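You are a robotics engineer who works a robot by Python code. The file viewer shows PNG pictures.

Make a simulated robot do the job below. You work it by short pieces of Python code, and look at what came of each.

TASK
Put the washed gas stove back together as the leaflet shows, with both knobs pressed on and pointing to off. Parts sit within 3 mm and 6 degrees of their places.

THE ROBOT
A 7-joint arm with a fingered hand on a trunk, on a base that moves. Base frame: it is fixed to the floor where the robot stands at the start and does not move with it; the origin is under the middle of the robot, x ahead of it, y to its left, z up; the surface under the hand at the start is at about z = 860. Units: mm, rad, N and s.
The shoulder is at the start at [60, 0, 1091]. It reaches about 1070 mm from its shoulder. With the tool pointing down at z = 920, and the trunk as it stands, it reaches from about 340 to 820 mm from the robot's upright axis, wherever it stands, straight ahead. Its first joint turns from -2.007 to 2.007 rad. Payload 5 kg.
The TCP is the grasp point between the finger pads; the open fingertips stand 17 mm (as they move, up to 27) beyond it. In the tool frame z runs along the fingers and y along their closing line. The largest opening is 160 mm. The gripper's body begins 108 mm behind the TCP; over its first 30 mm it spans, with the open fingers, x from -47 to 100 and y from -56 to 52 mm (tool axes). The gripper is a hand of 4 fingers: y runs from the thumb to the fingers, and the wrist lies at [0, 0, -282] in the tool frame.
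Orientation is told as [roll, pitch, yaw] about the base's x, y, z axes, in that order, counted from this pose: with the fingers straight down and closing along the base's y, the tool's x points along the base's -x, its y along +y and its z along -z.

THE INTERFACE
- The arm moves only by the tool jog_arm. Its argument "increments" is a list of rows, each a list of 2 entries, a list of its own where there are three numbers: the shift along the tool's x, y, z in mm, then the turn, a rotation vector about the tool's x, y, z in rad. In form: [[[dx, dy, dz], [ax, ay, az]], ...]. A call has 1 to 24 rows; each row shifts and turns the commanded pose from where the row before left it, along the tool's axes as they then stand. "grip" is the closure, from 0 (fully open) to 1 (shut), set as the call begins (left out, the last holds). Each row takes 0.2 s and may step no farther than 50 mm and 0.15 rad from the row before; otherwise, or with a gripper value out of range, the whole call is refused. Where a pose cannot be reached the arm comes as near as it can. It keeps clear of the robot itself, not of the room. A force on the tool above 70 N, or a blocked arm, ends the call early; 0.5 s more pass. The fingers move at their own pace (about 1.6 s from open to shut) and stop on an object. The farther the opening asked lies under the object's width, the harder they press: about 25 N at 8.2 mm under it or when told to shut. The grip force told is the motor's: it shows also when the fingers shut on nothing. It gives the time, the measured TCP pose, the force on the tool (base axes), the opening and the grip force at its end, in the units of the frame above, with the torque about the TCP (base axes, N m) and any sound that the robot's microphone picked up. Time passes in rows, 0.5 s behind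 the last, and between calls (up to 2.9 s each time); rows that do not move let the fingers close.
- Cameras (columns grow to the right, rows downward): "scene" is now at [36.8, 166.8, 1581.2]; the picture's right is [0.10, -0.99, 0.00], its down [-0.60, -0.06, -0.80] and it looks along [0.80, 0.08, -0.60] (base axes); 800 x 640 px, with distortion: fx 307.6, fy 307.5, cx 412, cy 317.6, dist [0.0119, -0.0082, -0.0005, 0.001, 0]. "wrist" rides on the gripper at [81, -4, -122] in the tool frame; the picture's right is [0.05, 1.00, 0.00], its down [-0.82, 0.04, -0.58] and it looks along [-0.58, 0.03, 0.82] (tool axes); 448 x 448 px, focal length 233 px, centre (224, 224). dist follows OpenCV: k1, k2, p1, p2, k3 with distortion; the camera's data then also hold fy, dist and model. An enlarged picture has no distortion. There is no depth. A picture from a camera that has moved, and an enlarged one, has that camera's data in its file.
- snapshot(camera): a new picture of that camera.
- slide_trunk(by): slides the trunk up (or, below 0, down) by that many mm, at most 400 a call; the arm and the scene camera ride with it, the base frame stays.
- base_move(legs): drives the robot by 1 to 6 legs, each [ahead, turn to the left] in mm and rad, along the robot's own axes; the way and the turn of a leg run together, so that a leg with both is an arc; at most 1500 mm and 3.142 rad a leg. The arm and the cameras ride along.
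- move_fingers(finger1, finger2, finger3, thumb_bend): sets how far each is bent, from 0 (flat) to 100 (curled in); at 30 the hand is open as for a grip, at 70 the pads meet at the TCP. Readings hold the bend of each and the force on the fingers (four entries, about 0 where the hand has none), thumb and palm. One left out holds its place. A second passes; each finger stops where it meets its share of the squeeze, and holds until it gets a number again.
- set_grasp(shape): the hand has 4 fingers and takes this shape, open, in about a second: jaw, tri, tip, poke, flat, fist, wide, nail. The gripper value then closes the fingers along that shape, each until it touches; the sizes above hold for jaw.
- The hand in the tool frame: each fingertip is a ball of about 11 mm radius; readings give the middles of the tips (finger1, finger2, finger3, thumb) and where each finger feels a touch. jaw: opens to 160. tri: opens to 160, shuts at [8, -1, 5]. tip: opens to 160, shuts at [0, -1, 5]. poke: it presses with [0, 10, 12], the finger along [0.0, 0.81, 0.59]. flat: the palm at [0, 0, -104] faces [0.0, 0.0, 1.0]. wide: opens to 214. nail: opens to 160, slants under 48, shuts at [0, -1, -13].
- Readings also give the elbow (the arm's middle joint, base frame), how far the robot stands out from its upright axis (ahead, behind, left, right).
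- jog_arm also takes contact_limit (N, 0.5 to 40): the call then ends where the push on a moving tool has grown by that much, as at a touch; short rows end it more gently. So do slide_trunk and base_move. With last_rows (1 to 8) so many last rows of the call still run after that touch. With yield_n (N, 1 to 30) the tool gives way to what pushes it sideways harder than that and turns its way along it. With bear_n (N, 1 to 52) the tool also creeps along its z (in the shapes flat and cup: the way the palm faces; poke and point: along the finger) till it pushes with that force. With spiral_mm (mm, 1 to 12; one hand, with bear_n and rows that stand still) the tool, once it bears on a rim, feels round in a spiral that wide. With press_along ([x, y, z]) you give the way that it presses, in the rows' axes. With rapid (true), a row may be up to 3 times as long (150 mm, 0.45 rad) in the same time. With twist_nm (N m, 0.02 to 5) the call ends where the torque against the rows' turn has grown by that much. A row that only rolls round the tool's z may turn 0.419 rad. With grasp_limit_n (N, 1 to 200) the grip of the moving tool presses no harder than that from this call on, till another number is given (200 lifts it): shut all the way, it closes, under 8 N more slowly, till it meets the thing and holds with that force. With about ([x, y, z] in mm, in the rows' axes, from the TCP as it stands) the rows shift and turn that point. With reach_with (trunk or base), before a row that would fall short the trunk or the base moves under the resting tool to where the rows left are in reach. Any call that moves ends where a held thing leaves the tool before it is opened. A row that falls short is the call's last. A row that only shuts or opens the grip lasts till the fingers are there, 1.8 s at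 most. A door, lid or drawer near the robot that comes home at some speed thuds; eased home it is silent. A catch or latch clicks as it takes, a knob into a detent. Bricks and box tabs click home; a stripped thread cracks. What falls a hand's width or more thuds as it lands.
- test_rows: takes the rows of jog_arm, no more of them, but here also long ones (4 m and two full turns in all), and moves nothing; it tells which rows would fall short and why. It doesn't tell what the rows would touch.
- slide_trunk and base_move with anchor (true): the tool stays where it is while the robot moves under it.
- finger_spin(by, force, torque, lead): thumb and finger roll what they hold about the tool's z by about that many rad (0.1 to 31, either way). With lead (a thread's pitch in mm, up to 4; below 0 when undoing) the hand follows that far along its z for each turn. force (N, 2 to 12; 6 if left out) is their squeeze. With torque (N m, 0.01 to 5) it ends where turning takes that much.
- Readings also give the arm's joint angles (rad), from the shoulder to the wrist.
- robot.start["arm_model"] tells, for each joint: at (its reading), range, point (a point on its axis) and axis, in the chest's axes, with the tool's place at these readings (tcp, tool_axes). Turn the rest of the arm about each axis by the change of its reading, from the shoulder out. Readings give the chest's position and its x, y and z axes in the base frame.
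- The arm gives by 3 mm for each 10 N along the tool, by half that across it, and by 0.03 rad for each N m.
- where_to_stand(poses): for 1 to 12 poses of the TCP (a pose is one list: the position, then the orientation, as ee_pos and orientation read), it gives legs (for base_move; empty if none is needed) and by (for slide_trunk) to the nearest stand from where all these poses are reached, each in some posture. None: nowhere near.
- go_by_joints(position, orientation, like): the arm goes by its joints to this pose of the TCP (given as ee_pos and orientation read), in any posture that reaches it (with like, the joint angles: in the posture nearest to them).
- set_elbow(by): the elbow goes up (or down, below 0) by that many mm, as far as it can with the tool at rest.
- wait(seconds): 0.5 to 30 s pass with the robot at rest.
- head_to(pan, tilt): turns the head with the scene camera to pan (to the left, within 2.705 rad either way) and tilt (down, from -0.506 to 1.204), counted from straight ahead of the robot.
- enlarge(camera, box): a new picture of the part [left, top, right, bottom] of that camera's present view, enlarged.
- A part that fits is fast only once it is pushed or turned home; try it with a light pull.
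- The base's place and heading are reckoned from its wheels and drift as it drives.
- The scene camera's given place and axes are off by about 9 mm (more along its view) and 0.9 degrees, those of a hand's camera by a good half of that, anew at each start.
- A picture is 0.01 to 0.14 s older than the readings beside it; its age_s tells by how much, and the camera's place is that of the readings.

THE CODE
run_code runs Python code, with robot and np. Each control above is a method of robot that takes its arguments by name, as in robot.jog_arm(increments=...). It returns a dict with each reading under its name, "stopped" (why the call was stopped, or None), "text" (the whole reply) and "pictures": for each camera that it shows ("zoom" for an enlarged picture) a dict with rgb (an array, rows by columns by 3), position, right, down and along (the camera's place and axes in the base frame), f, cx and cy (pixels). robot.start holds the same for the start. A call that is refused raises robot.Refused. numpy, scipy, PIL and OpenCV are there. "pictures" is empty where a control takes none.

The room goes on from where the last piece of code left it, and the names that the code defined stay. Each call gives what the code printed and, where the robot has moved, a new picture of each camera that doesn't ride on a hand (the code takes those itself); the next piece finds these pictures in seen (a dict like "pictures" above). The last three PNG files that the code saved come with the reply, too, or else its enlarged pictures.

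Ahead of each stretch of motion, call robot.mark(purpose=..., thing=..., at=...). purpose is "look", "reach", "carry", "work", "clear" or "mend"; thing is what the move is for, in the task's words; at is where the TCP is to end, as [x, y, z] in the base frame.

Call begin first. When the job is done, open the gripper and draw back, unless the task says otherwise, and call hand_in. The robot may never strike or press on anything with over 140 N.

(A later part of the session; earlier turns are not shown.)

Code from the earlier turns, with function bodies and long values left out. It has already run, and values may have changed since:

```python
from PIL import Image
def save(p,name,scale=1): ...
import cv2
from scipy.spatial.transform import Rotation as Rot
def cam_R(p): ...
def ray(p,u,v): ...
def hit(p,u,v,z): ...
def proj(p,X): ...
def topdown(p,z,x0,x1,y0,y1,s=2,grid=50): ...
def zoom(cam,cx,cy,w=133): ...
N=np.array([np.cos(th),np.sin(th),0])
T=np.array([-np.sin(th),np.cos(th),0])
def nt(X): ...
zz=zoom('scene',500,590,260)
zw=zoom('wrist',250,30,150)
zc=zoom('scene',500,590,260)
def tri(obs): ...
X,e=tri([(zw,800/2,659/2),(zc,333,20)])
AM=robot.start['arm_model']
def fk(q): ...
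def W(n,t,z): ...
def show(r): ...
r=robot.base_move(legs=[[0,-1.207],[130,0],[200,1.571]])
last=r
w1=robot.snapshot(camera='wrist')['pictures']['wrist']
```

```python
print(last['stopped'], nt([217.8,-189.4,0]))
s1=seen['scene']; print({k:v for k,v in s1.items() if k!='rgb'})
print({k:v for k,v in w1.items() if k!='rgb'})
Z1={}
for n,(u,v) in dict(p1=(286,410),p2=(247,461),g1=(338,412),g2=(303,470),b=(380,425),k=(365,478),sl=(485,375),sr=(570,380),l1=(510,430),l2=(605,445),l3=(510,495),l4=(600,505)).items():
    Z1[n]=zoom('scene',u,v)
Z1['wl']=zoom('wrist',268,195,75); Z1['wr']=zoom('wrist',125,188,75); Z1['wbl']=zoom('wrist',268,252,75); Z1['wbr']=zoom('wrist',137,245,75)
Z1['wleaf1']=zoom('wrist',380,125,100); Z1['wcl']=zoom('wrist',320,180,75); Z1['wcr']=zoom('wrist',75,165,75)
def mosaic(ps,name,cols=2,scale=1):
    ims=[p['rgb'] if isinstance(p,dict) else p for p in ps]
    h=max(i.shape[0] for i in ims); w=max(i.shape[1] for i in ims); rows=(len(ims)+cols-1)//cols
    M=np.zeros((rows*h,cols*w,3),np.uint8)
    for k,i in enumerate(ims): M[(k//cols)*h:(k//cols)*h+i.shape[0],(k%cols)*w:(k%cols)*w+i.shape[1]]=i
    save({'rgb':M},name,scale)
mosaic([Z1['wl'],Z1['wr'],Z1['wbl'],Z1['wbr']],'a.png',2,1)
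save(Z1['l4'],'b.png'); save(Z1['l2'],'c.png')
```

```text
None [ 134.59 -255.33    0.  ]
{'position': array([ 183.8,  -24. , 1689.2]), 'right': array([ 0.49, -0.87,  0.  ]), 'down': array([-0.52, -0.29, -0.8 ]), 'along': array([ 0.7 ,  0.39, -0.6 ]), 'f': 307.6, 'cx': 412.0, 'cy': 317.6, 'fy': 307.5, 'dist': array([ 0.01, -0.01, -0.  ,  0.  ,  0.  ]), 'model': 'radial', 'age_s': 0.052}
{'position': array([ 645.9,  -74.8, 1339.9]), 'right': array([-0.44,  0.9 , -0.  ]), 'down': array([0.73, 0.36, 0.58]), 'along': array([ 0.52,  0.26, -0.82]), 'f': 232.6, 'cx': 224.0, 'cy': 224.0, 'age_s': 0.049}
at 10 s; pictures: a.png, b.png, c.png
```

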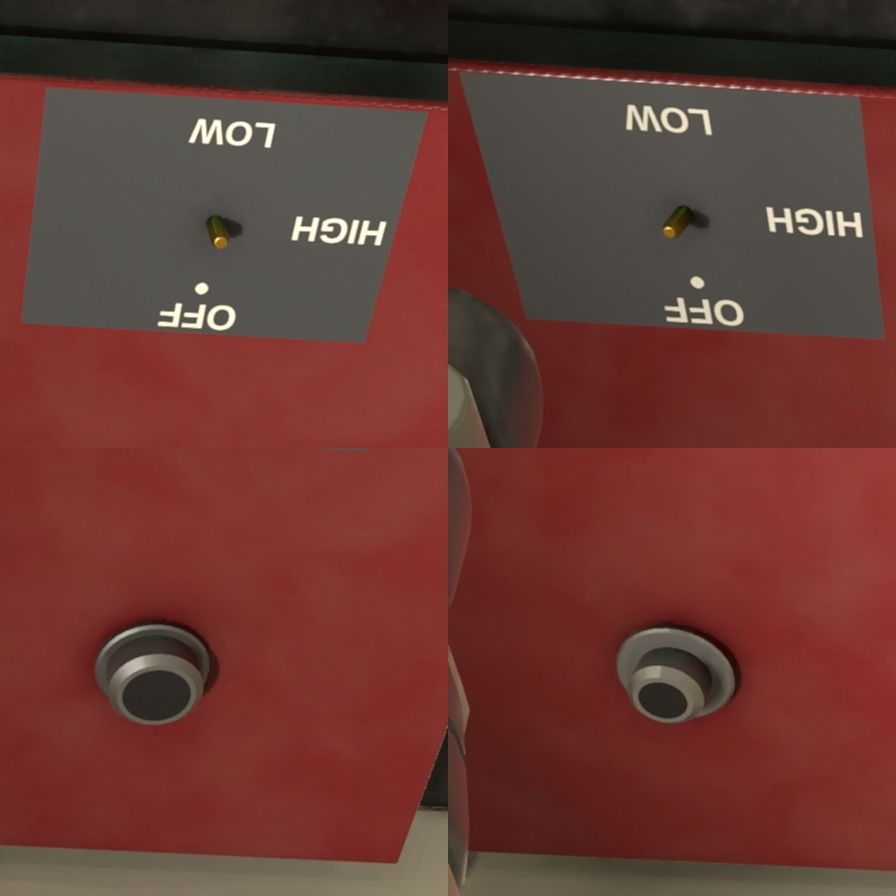

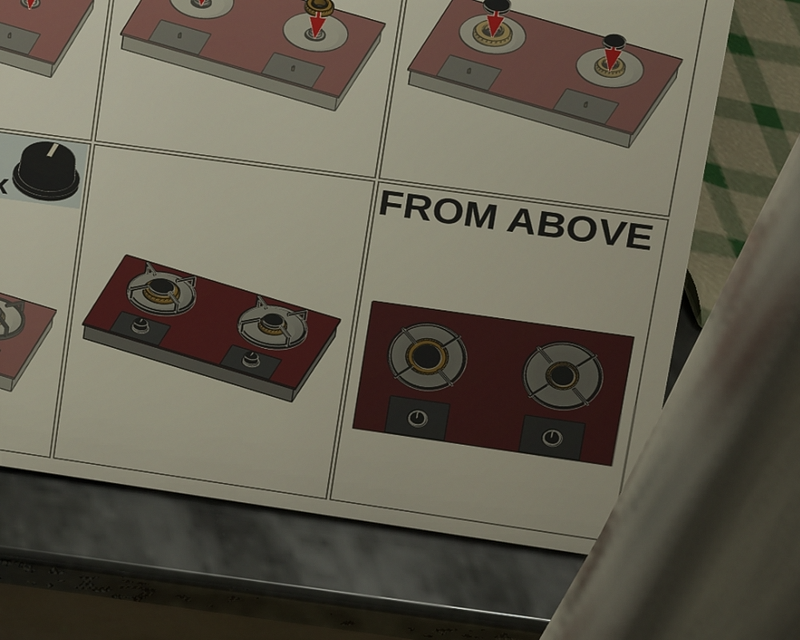

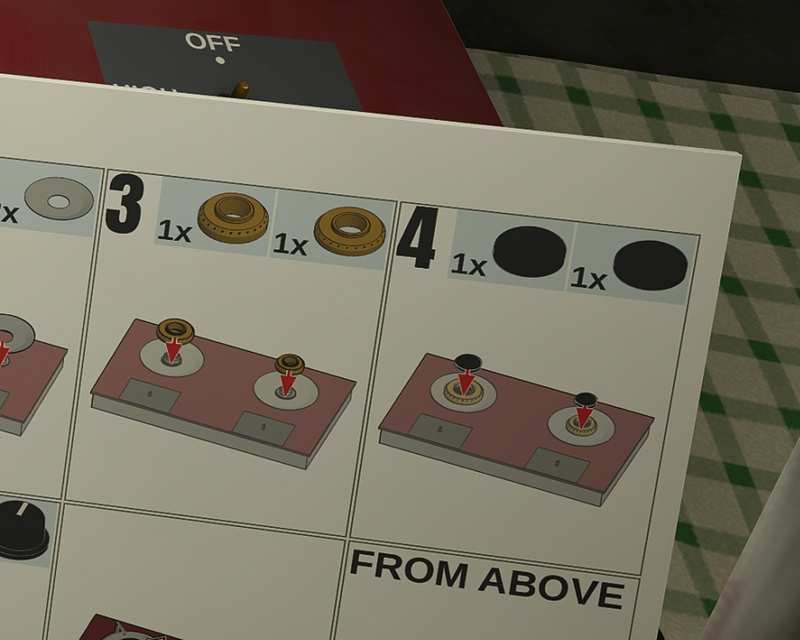

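```python
r=robot.set_grasp(shape='tip'); print(r['text']); last=r
w2=robot.snapshot(camera='wrist')['pictures']['wrist']
zh=zoom('scene',550,330,160)
mosaic([w2,cv2.resize(zh['rgb'],(560,448))],'a.png',2,1.3)
mosaic([Z1['p1'],Z1['g1'],Z1['p2'],Z1['g2']],'b.png',2,1)
mosaic([Z1['b'],Z1['k'],Z1['sl'],Z1['sr']],'c.png',2,1)
```

```text
clock: 10.8
ee_pos: [717.5, -38.4, 1217.4]
orientation: [-0.001, 0.0, 0.408]
ft_force: [0.4, -0.7, -0.6]
wrist_torque: [-0.01, 0.01, -0.01]
gripper_width: 159.8
grip_force: 0.1
shape: tip
bend: [5.0, 30.0, 5.0, 25.0]
finger forces: [0.0, 0.0, 0.0, 0.1, 0.0, 0.0]
fingertips: [[29.2, 120.7, -9.8], [0.4, 89.6, 6.0], [-29.2, 120.2, -10.2], [-0.1, -93.0, 3.6]]
joint angles: [0.065, 0.099, -0.068, 1.78, -0.428, 1.499, -2.142]
elbow: [346.4, -143.7, 1579.4]
trunk travel left (down, up): [-808.0, 182.0]
robot x, y, heading: [217.8, -189.4, 0.41]
stands out: [585.0, 302.0, 345.0, 345.0]
chest position: [217.2, -192.0, 1199.5]
chest axes: [[0.9176, 0.3975, -0.0001], [-0.3975, 0.9176, 0.0], [0.0001, 0.0001, 1.0]]
head pan, tilt: [0.105, 0.644]
at 11 s; pictures: scene, a.png, b.png, c.png
```

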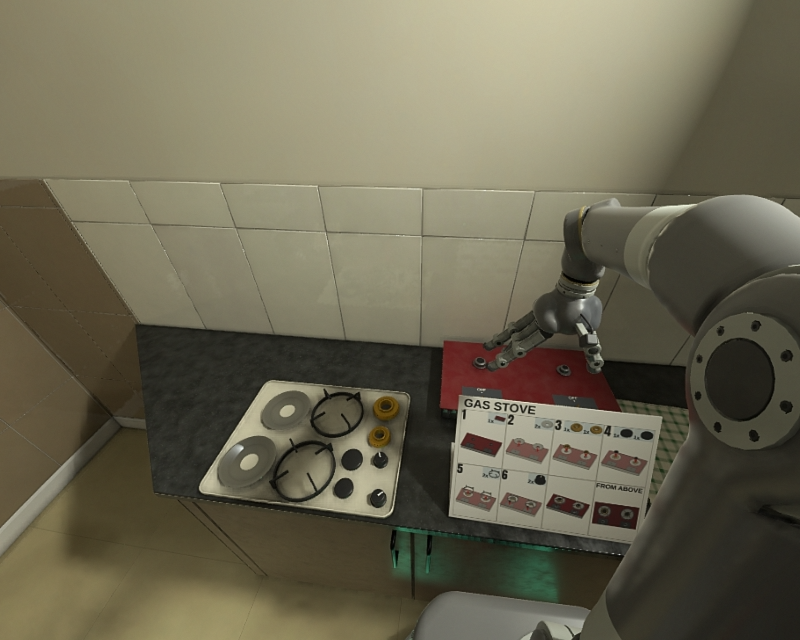

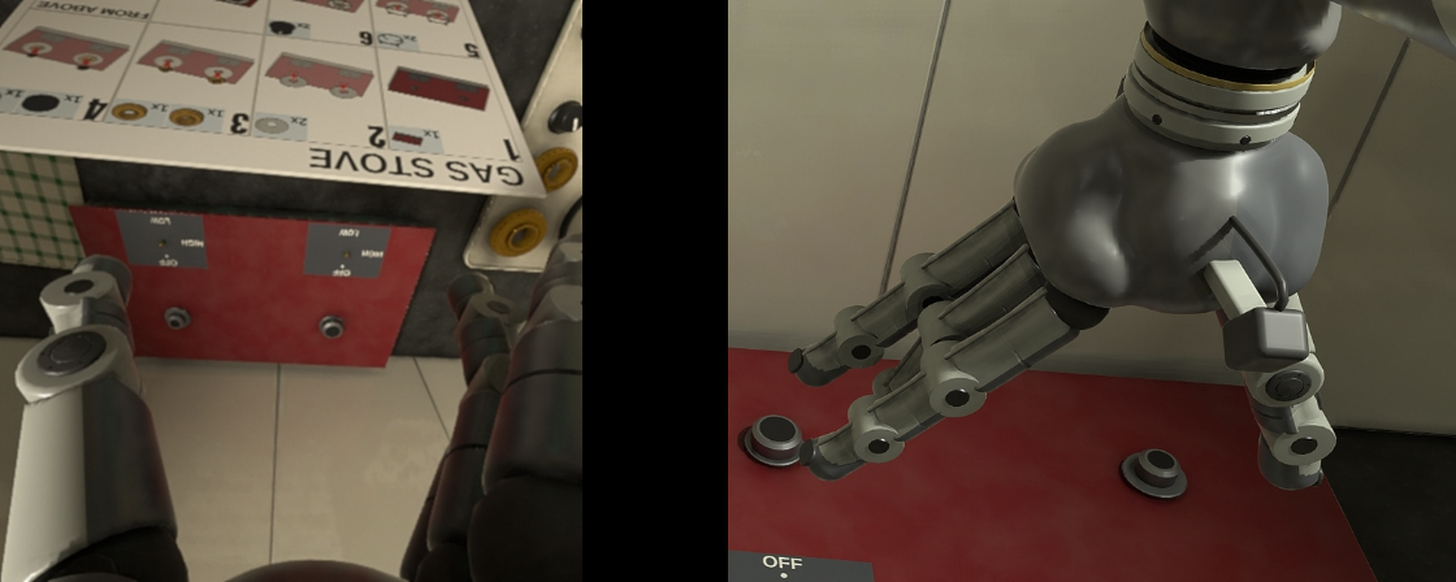

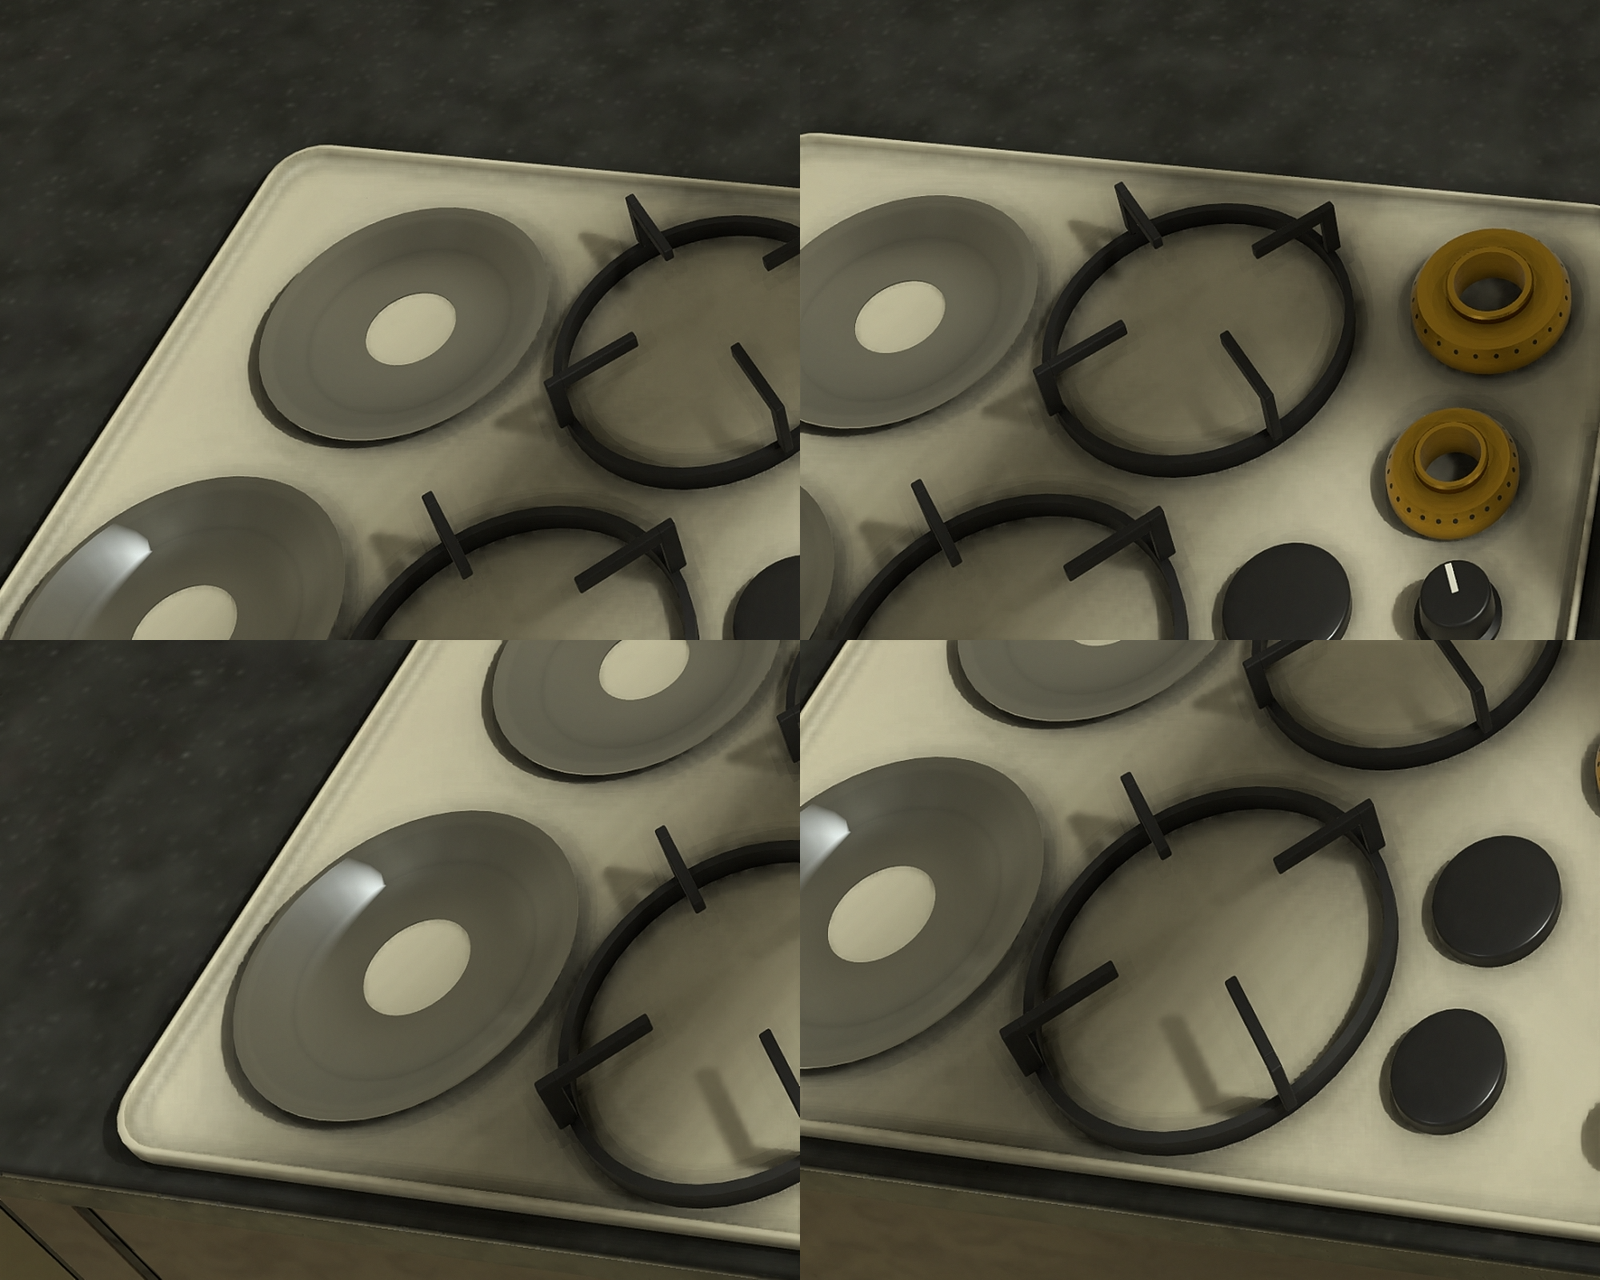

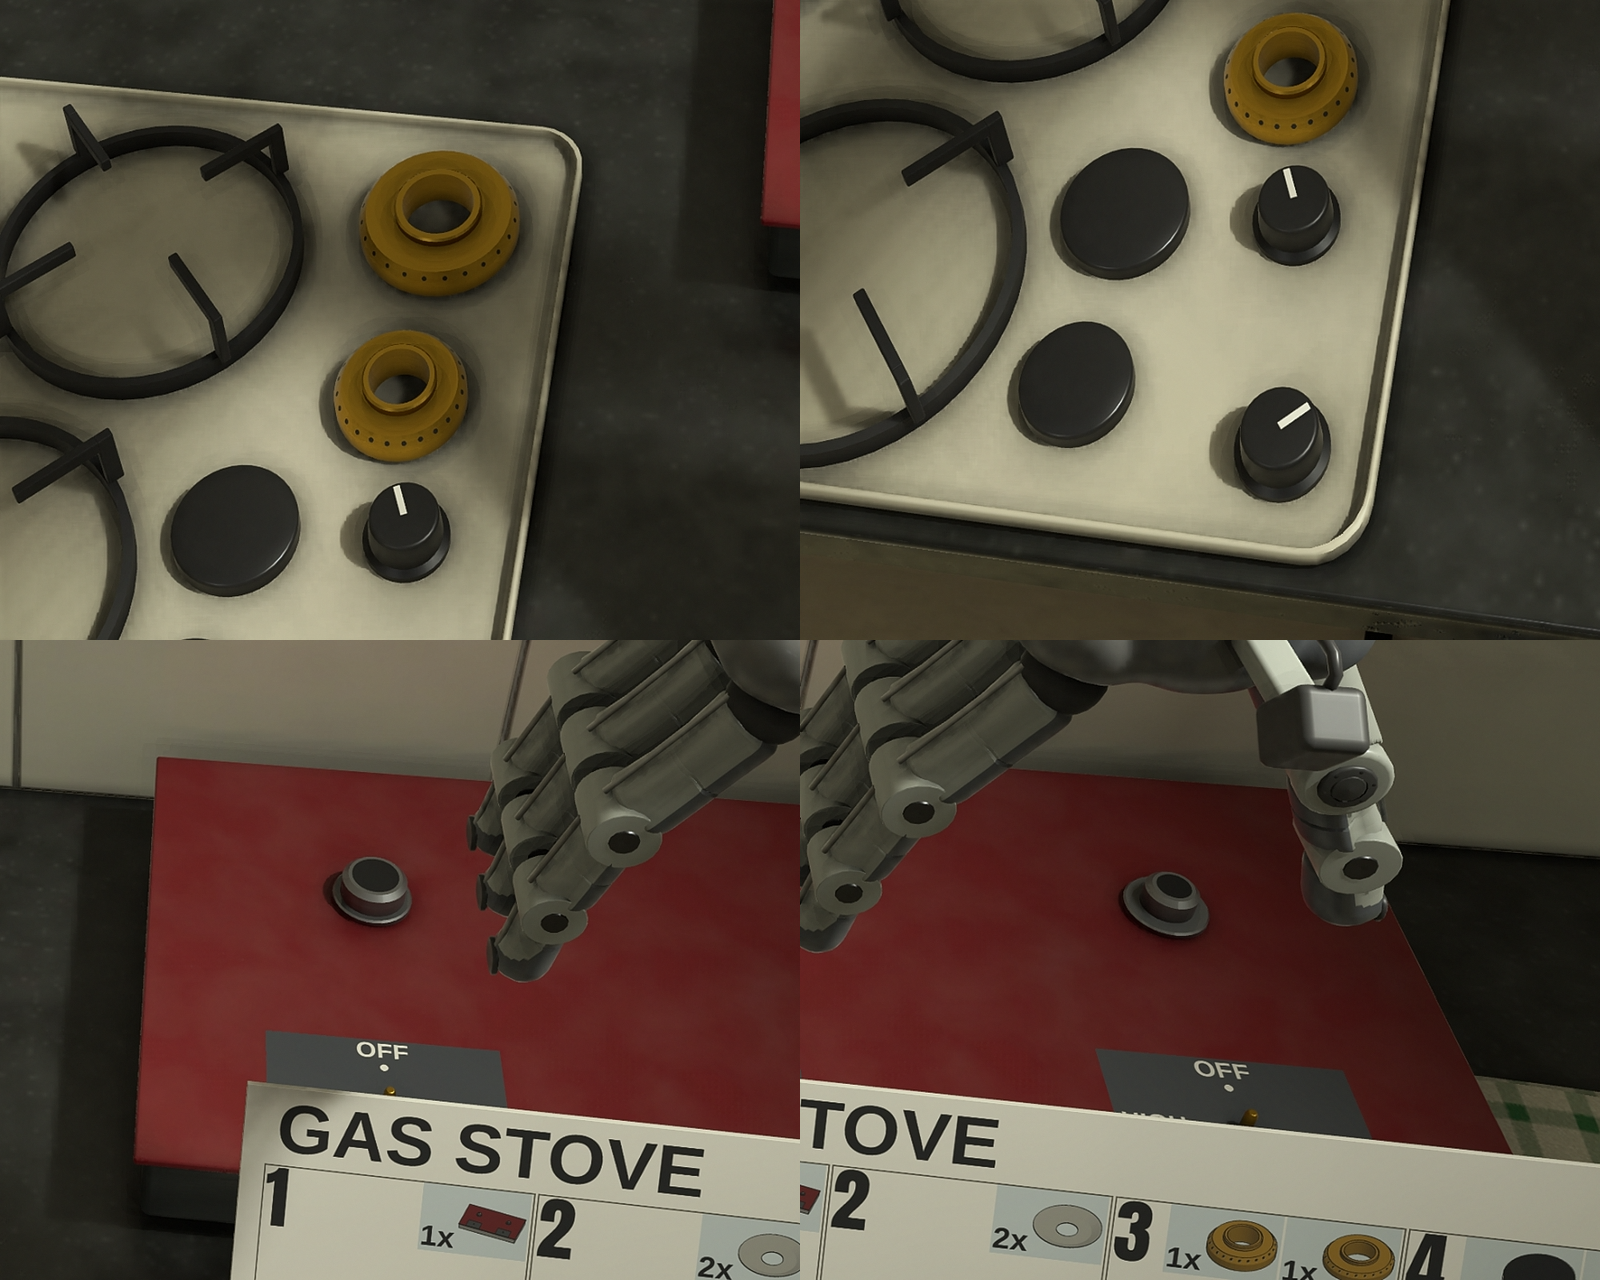

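```python
import time
def hires(cam,box=None,k=4):
    Wd,Hd=(800,640) if cam=='scene' else (448,448)
    if box is None: box=[0,0,Wd,Hd]
    tw,thh=Wd//k,Hd//k
    nx=int(np.ceil((box[2]-box[0])/tw)); ny=int(np.ceil((box[3]-box[1])/thh))
    l0=int(min(max(0,box[0]),Wd-nx*tw)); t0=int(min(max(0,box[1]),Hd-ny*thh))
    big=np.zeros((ny*Hd,nx*Wd,3),np.uint8); ref=None
    for j in range(ny):
        for i in range(nx):
            p=robot.enlarge(camera=cam,box=[l0+i*tw,t0+j*thh,l0+(i+1)*tw,t0+(j+1)*thh])['pictures']['zoom']
            if ref is None: ref=p; M=big; first=True
            if cam=='wrist':
                big[j*Hd:(j+1)*Hd,i*Wd:(i+1)*Wd]=p['rgb']
                if abs(ref['cx']-p['cx']-i*Wd)>0.3 or abs(ref['cy']-p['cy']-j*Hd)>0.3: print('tile off',i,j,ref['cx']-p['cx'],ref['cy']-p['cy'])
            else:
                s=ref['f']/p['f']; A=np.array([[s,0,ref['cx']-s*p['cx']],[0,s,ref['cy']-s*p['cy']]])
                wimg=cv2.warpAffine(p['rgb'],A,(big.shape[1],big.shape[0]),flags=cv2.INTER_CUBIC,borderMode=cv2.BORDER_REPLICATE)
                m=cv2.warpAffine(np.ones(p['rgb'].shape[:2],np.uint8),A,(big.shape[1],big.shape[0]),flags=cv2.INTER_NEAREST)
                m=cv2.dilate(m,np.ones((9,9),np.uint8))&(big.sum(2)==0) | m
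                big[m>0]=wimg[m>0]
    out={k_:v for k_,v in ref.items() if k_!='rgb'}; out['rgb']=big; out['cam']=cam
    return out
t0=time.time()
HW1=hires('wrist',[0,0,448,336]); print(time.time()-t0, HW1['f'],HW1['cx'],HW1['cy'])
HS1=hires('scene',[180,330,680,540],k=5); print(time.time()-t0,HS1['f'],HS1['cx'],HS1['cy'],HS1['rgb'].shape)
print(repr(HS1['right'].tolist()),HS1['position'].tolist(),Z1['p1']['position'].tolist(),s1['position'].tolist())
save(HW1,'a.png',0.8); save(HS1,'b.png',0.5)
```

```text
8.370113134384155 930.5 896.0 896.0
30.858363151550293 1539.7 1260.0 -62.3 (1280, 3200, 3)
[0.4913, -0.871, 0.0] [184.1, -23.8, 1689.1] [183.8, -24.0, 1689.2] [183.8, -24.0, 1689.2]
at 11 s; pictures: a.png, b.png
```

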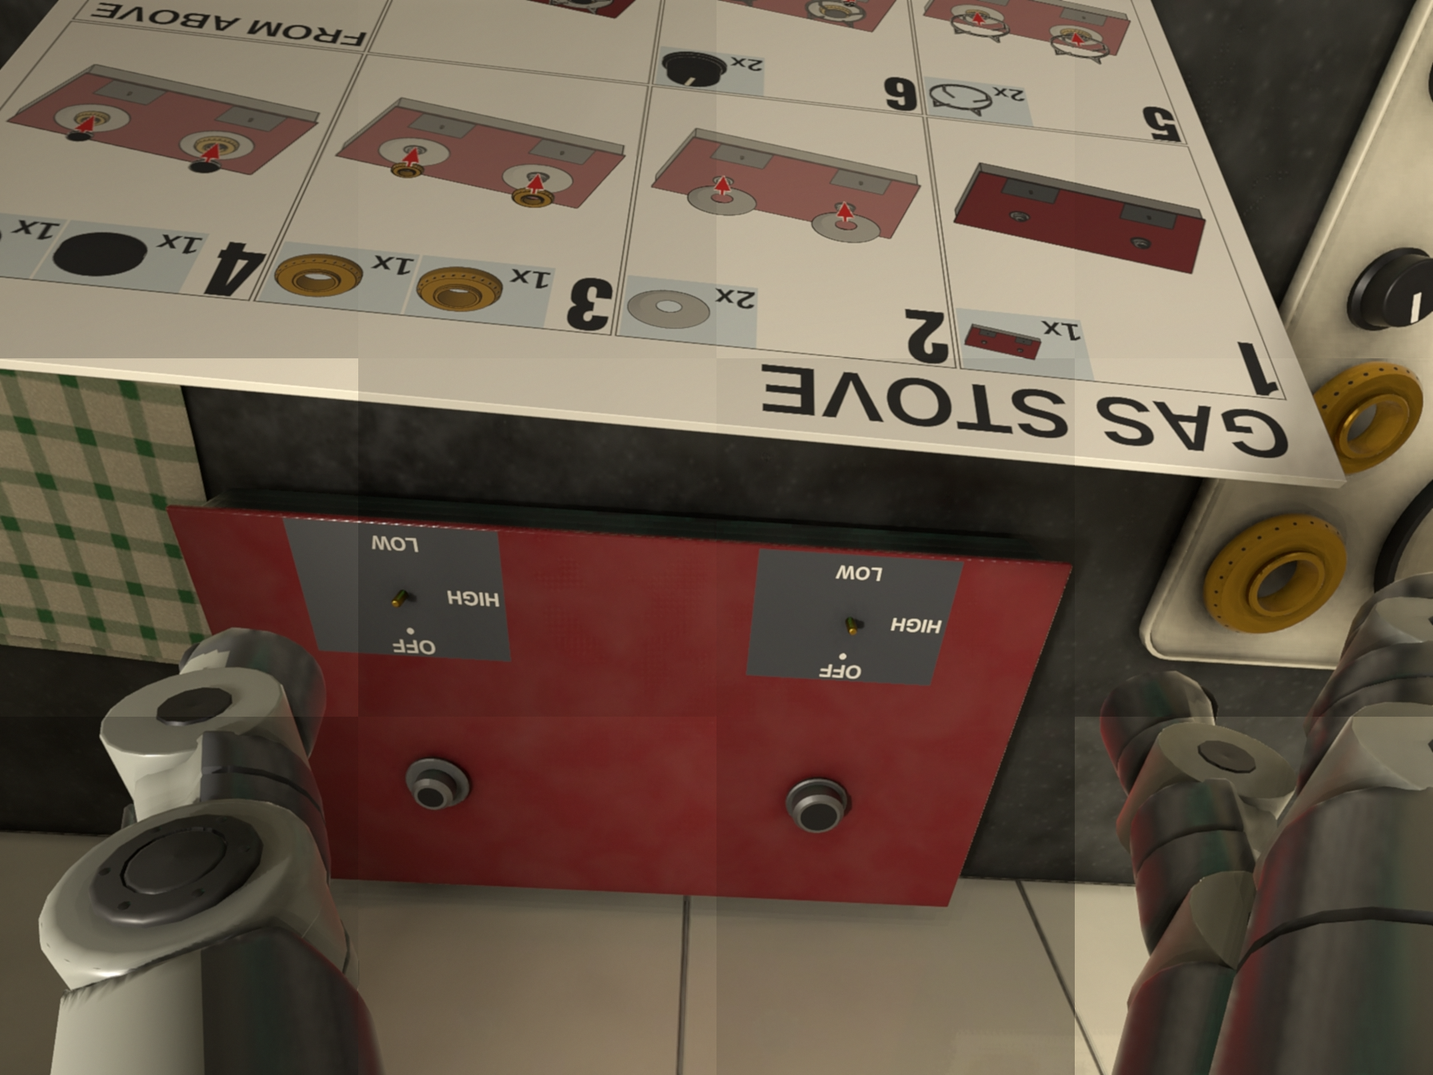

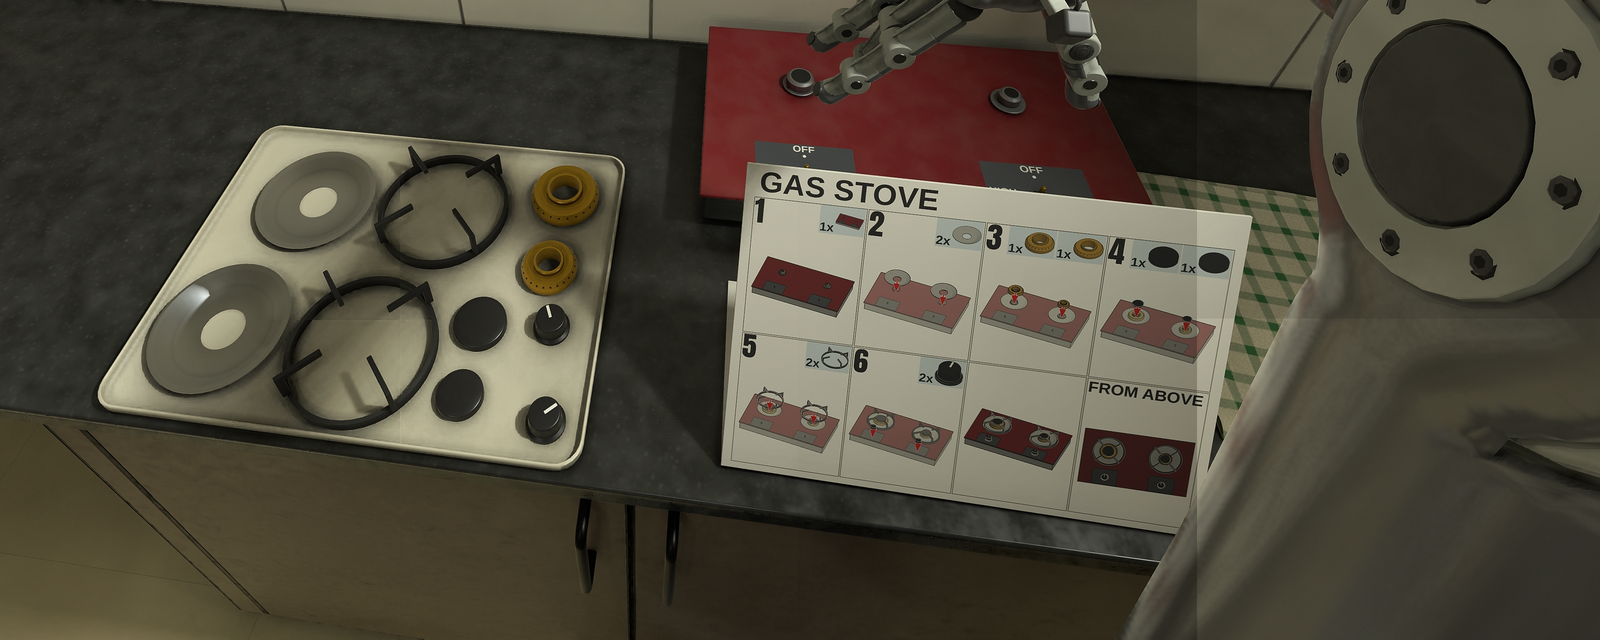

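```python
from scipy.optimize import least_squares
from scipy.ndimage import map_coordinates, gaussian_filter
# pixel coordinates are continuous (index + 0.5)
def rays(p,uv):
    uv=np.atleast_2d(uv); d=np.stack([(uv[:,0]-p['cx'])/p['f'],(uv[:,1]-p['cy'])/p['f'],np.ones(len(uv))],1)@cam_R(p)
    return d/np.linalg.norm(d,axis=1)[:,None]
def hits(p,uv,z):
    d=rays(p,uv); o=np.array(p['position'],float); return o+d*((z-o[2])/d[:,2])[:,None]
def circ(c,R,a): return np.stack([c[0]+R*np.cos(a),c[1]+R*np.sin(a),np.full(len(a),c[2])],1)
def gray(p,chan=None):
    key='_g'+str(chan)
    if key not in p:
        im=p['rgb'].astype(np.float32)
        g=im.mean(2) if chan is None else im@np.array(chan,np.float32)
        p[key]=gaussian_filter(g,0.8)
    return p[key]
def edgepts(p,c,R,w=8,pol=0,angs=None,chan=None,minG=1.0):
    a=np.radians(np.arange(0,360,4.)) if angs is None else np.radians(np.array(angs,float))
    uv=proj(p,circ(c,R,a)); tg=proj(p,circ(c,R,a+0.01))-proj(p,circ(c,R,a-0.01)); nr=np.stack([tg[:,1],-tg[:,0]],1); nr/=np.linalg.norm(nr,axis=1)[:,None]
    out=proj(p,circ(c,R+1,a))-uv; nr*=np.sign((out*nr).sum(1))[:,None]
    s=np.arange(-w,w+.01,0.25); g=gray(p,chan); P=[]
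    for q,n_ in zip(uv,nr):
        pts=q+s[:,None]*n_
        if pts.min()<1 or pts[:,0].max()>g.shape[1]-1 or pts[:,1].max()>g.shape[0]-1: continue
        t_=np.array([-n_[1],n_[0]])
        pr=np.mean([map_coordinates(g,[pts[:,1]+k*t_[1]-.5,pts[:,0]+k*t_[0]-.5],order=1) for k in (-1.5,0,1.5)],0)
        gr=np.gradient(gaussian_filter(pr,2),0.25); sc=np.abs(gr) if pol==0 else gr*pol
        k=np.argmax(sc)
        if 1<k<len(s)-2 and sc[k]>minG: P.append(pts[k])
    return np.array(P)
def fitcirc(p,P,z,R=None):
    X=hits(p,P,z)[:,:2]
    A=np.c_[2*X,np.ones(len(X))]; sol=np.linalg.lstsq(A,(X**2).sum(1),rcond=None)[0]; R0=np.sqrt(sol[2]+sol[0]**2+sol[1]**2)
    if R is None: f=lambda v: np.linalg.norm(X-v[:2],axis=1)-v[2]; v0=[sol[0],sol[1],R0]
    else: f=lambda v: np.linalg.norm(X-v[:2],axis=1)-R; v0=sol[:2]
    r=least_squares(f,v0,loss='soft_l1',f_scale=0.3); r=least_squares(f,r.x,loss='cauchy',f_scale=0.2)
    return np.array([r.x[0],r.x[1],z]),(r.x[2] if R is None else R),r.fun
def findcirc(p,c,R,ws=(14,7,4),pol=0,angs=None,chan=None,fixR=False,minG=1.0):
    c=np.array(c,float)
    for w in ws:
        P=edgepts(p,c,R,w,pol,angs,chan,minG); c,R,res=fitcirc(p,P,c[2],R if fixR else None)
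    keep=np.abs(res)<max(0.35,3*np.median(np.abs(res)))
    return dict(c=c,R=R,P=P[keep],rms=float(np.sqrt(np.mean(res[keep]**2))),n=int(keep.sum()))
def draw(p,circs=(),pts=(),box=None,scale=1,gain=1.0,P=()):
    im=p['rgb']
    if box is None: box=[0,0,im.shape[1],im.shape[0]]
    box=[int(max(0,box[0])),int(max(0,box[1])),int(min(im.shape[1],box[2])),int(min(im.shape[0],box[3]))]
    im=np.clip(im[box[1]:box[3],box[0]:box[2]].astype(np.float32)*gain,0,255).astype(np.uint8)
    im=cv2.resize(im,None,fx=scale,fy=scale,interpolation=cv2.INTER_CUBIC).copy()
    tr=lambda uv:(np.atleast_2d(uv)-box[:2])*scale-0.5
    for c,R in circs:
        for q in tr(proj(p,circ(c,R,np.radians(np.arange(0,360,6.))))): cv2.circle(im,(int(round(q[0])),int(round(q[1]))),1,(0,255,255),-1)
    for X in pts:
        q=tr(proj(p,X))[0]; cv2.drawMarker(im,(int(round(q[0])),int(round(q[1]))),(0,255,0),cv2.MARKER_CROSS,10,1)
    for Q in P:
        for q in tr(Q): cv2.circle(im,(int(round(q[0])),int(round(q[1]))),1,(255,0,255),-1)
    return im
def boxat(p,X,half):
    u,v=proj(p,X)[0]; return [u-half,v-half,u+half,v+half]
F={}
for n,(u,v) in dict(p1=(318,202),p2=(223,329)).items():
    c=hit(HS1,2*u,2*v,865); h=findcirc(HS1,c,22.7,pol=-1); o=findcirc(HS1,h['c']+[0,0,10],72.5,ws=(6,4,3),pol=0)
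    F[n+'h']=h; F[n+'o']=o; print(n,h['c'],h['R'],h['rms'],o['c'],o['R'],o['rms'],o['n'],nt(h['c']))
pairs=dict(FL=((1072,567),(699,195)),BL=((948,906),(709,27)),pLbl=((931,685),(757,141)),pLbr=((747,675),(853,150)),dotL=((842,656),(804,156)),
 pRbl=((510,661),(979,161)),pRbr=((319,650),(1078,170)),dotR=((410,631),(1034,177)),tubeL=((818,817),(799,75)),tubeR=((431,794),(1010,93)),leafTL=((1346,484),(748,163)),headB=((1289,588),(564,186)))
for n,(a,b) in pairs.items():
    X,e=tri([(HW1,a[0]/.8,a[1]/.8),(HS1,b[0]*2,b[1]*2)]); print(n,X,nt(X),e)
Image.fromarray(draw(HS1,P=[F[k]['P'] for k in F],box=[250,250,850,830],scale=1.6)).save('a.png')
```

```text
p1 [516.45 618.05 865.  ] 22.53695385046925 0.18380857778745838 [516.59 618.29 875.  ] 72.68287067300342 0.3056387041948707 74 [704.97 389.52 865.  ]
p2 [347.26 580.97 865.  ] 22.608454047072076 0.14344192537366812 [347.26 581.08 875.  ] 72.57098336698535 0.2829958465516903 85 [533.82 416.11 865.  ]
FL [712.15 182.93 942.  ] [730.11 -86.92 942.  ] [array([-2.5, -5.7]), array([-1.9, -4.8])]
BL [976.56 291.25 949.21] [1015.8   -81.53  949.21] [array([0. , 0.6]), array([-0. ,  0.5])]
pLbl [807.78 150.28 956.86] [ 807.47 -151.93  956.86] [array([-1.5, -4.1]), array([-1.1, -3.4])]
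pLbr [849.1   44.5  960.16] [ 807.75 -265.5   960.16] [array([-2.8, -5.4]), array([-2.5, -4.5])]
dotL [816.72  92.93 952.74] [ 795.07 -208.64  952.74] [array([-1.4, -3.1]), array([-1.2, -2.6])]
pRbl [899.9  -87.67 965.45] [ 807.32 -407.1   965.45] [array([-8.2, -6. ]), array([-7.3, -4.8])]
pRbr [ 967.8  -197.06  937.34] [ 831.09 -533.63  937.34] [array([-9.4,  0.2]), array([-7.8,  0.4])]
dotR [ 916.67 -147.93  953.04] [ 801.18 -469.34  953.04] [array([-12. ,  -3.5]), array([-10.3,  -2.7])]
tubeL [924.08 138.84 971.09] [ 911.77 -204.65  971.09] [array([0.2, 1. ]), array([0.1, 0.8])]
tubeR [ 951.44  -97.12 1036.13] [ 851.97 -434.54 1036.13] [array([-4.7, -3.9]), array([-3.9, -2.9])]
leafTL [ 627.51  105.7  1136.85] [ 623.28 -128.33 1136.85] [array([ -4.4, -10.3]), array([-2. , -5.3])]
headB [668.93 344.06 902.73] [748.08  78.94 902.73] [array([-1.2, -3.3]), array([-0.7, -2.9])]
at 11 s; pictures: a.png
```

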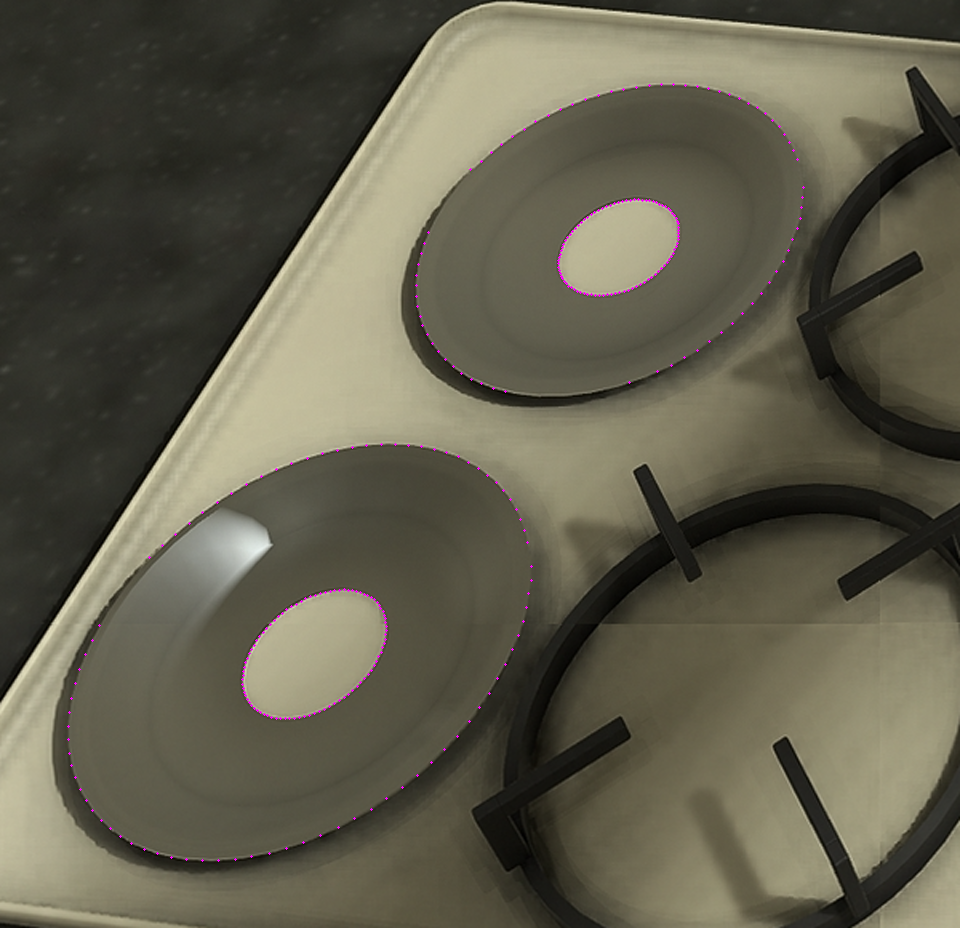

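```python
def topnt(p,z,n0,n1,t0,t1,s=2,grid=50,gain=1.0):
    ns=np.arange(n1,n0,-1/s); ts=np.arange(t1,t0,-1/s)
    Tt,Nn=np.meshgrid(ts,ns)
    X=Nn.ravel()[:,None]*N+Tt.ravel()[:,None]*T+np.array([0,0,z])
    uv=(proj(p,X)-0.5).reshape(Nn.shape+(2,)).astype(np.float32)
    im=cv2.remap(p['rgb'],uv[...,0],uv[...,1],cv2.INTER_CUBIC); im=np.clip(im*float(gain),0,255).astype(np.uint8).copy()
    if grid:
        for x in range(int(np.ceil(n0/grid)*grid),int(n1),grid):
            r=int((n1-x)*s); cv2.line(im,(0,r),(12,r),(0,255,255),1); cv2.putText(im,str(x),(14,r+4),0,0.4,(0,255,255),1)
        for y in range(int(np.ceil(t0/grid)*grid),int(t1),grid):
            c=int((t1-y)*s); cv2.line(im,(c,0),(c,12),(0,255,255),1); cv2.putText(im,str(y),(c-12,24),0,0.4,(0,255,255),1)
    return im
Image.fromarray(topnt(HS1,875,430,850,-20,540,s=2.5,gain=1.3)).save('a.png')
Image.fromarray(topnt(HS1,905,430,850,-20,540,s=2.5,gain=1.3)).save('b.png')
```

```text
at 11 s; pictures: a.png, b.png
```

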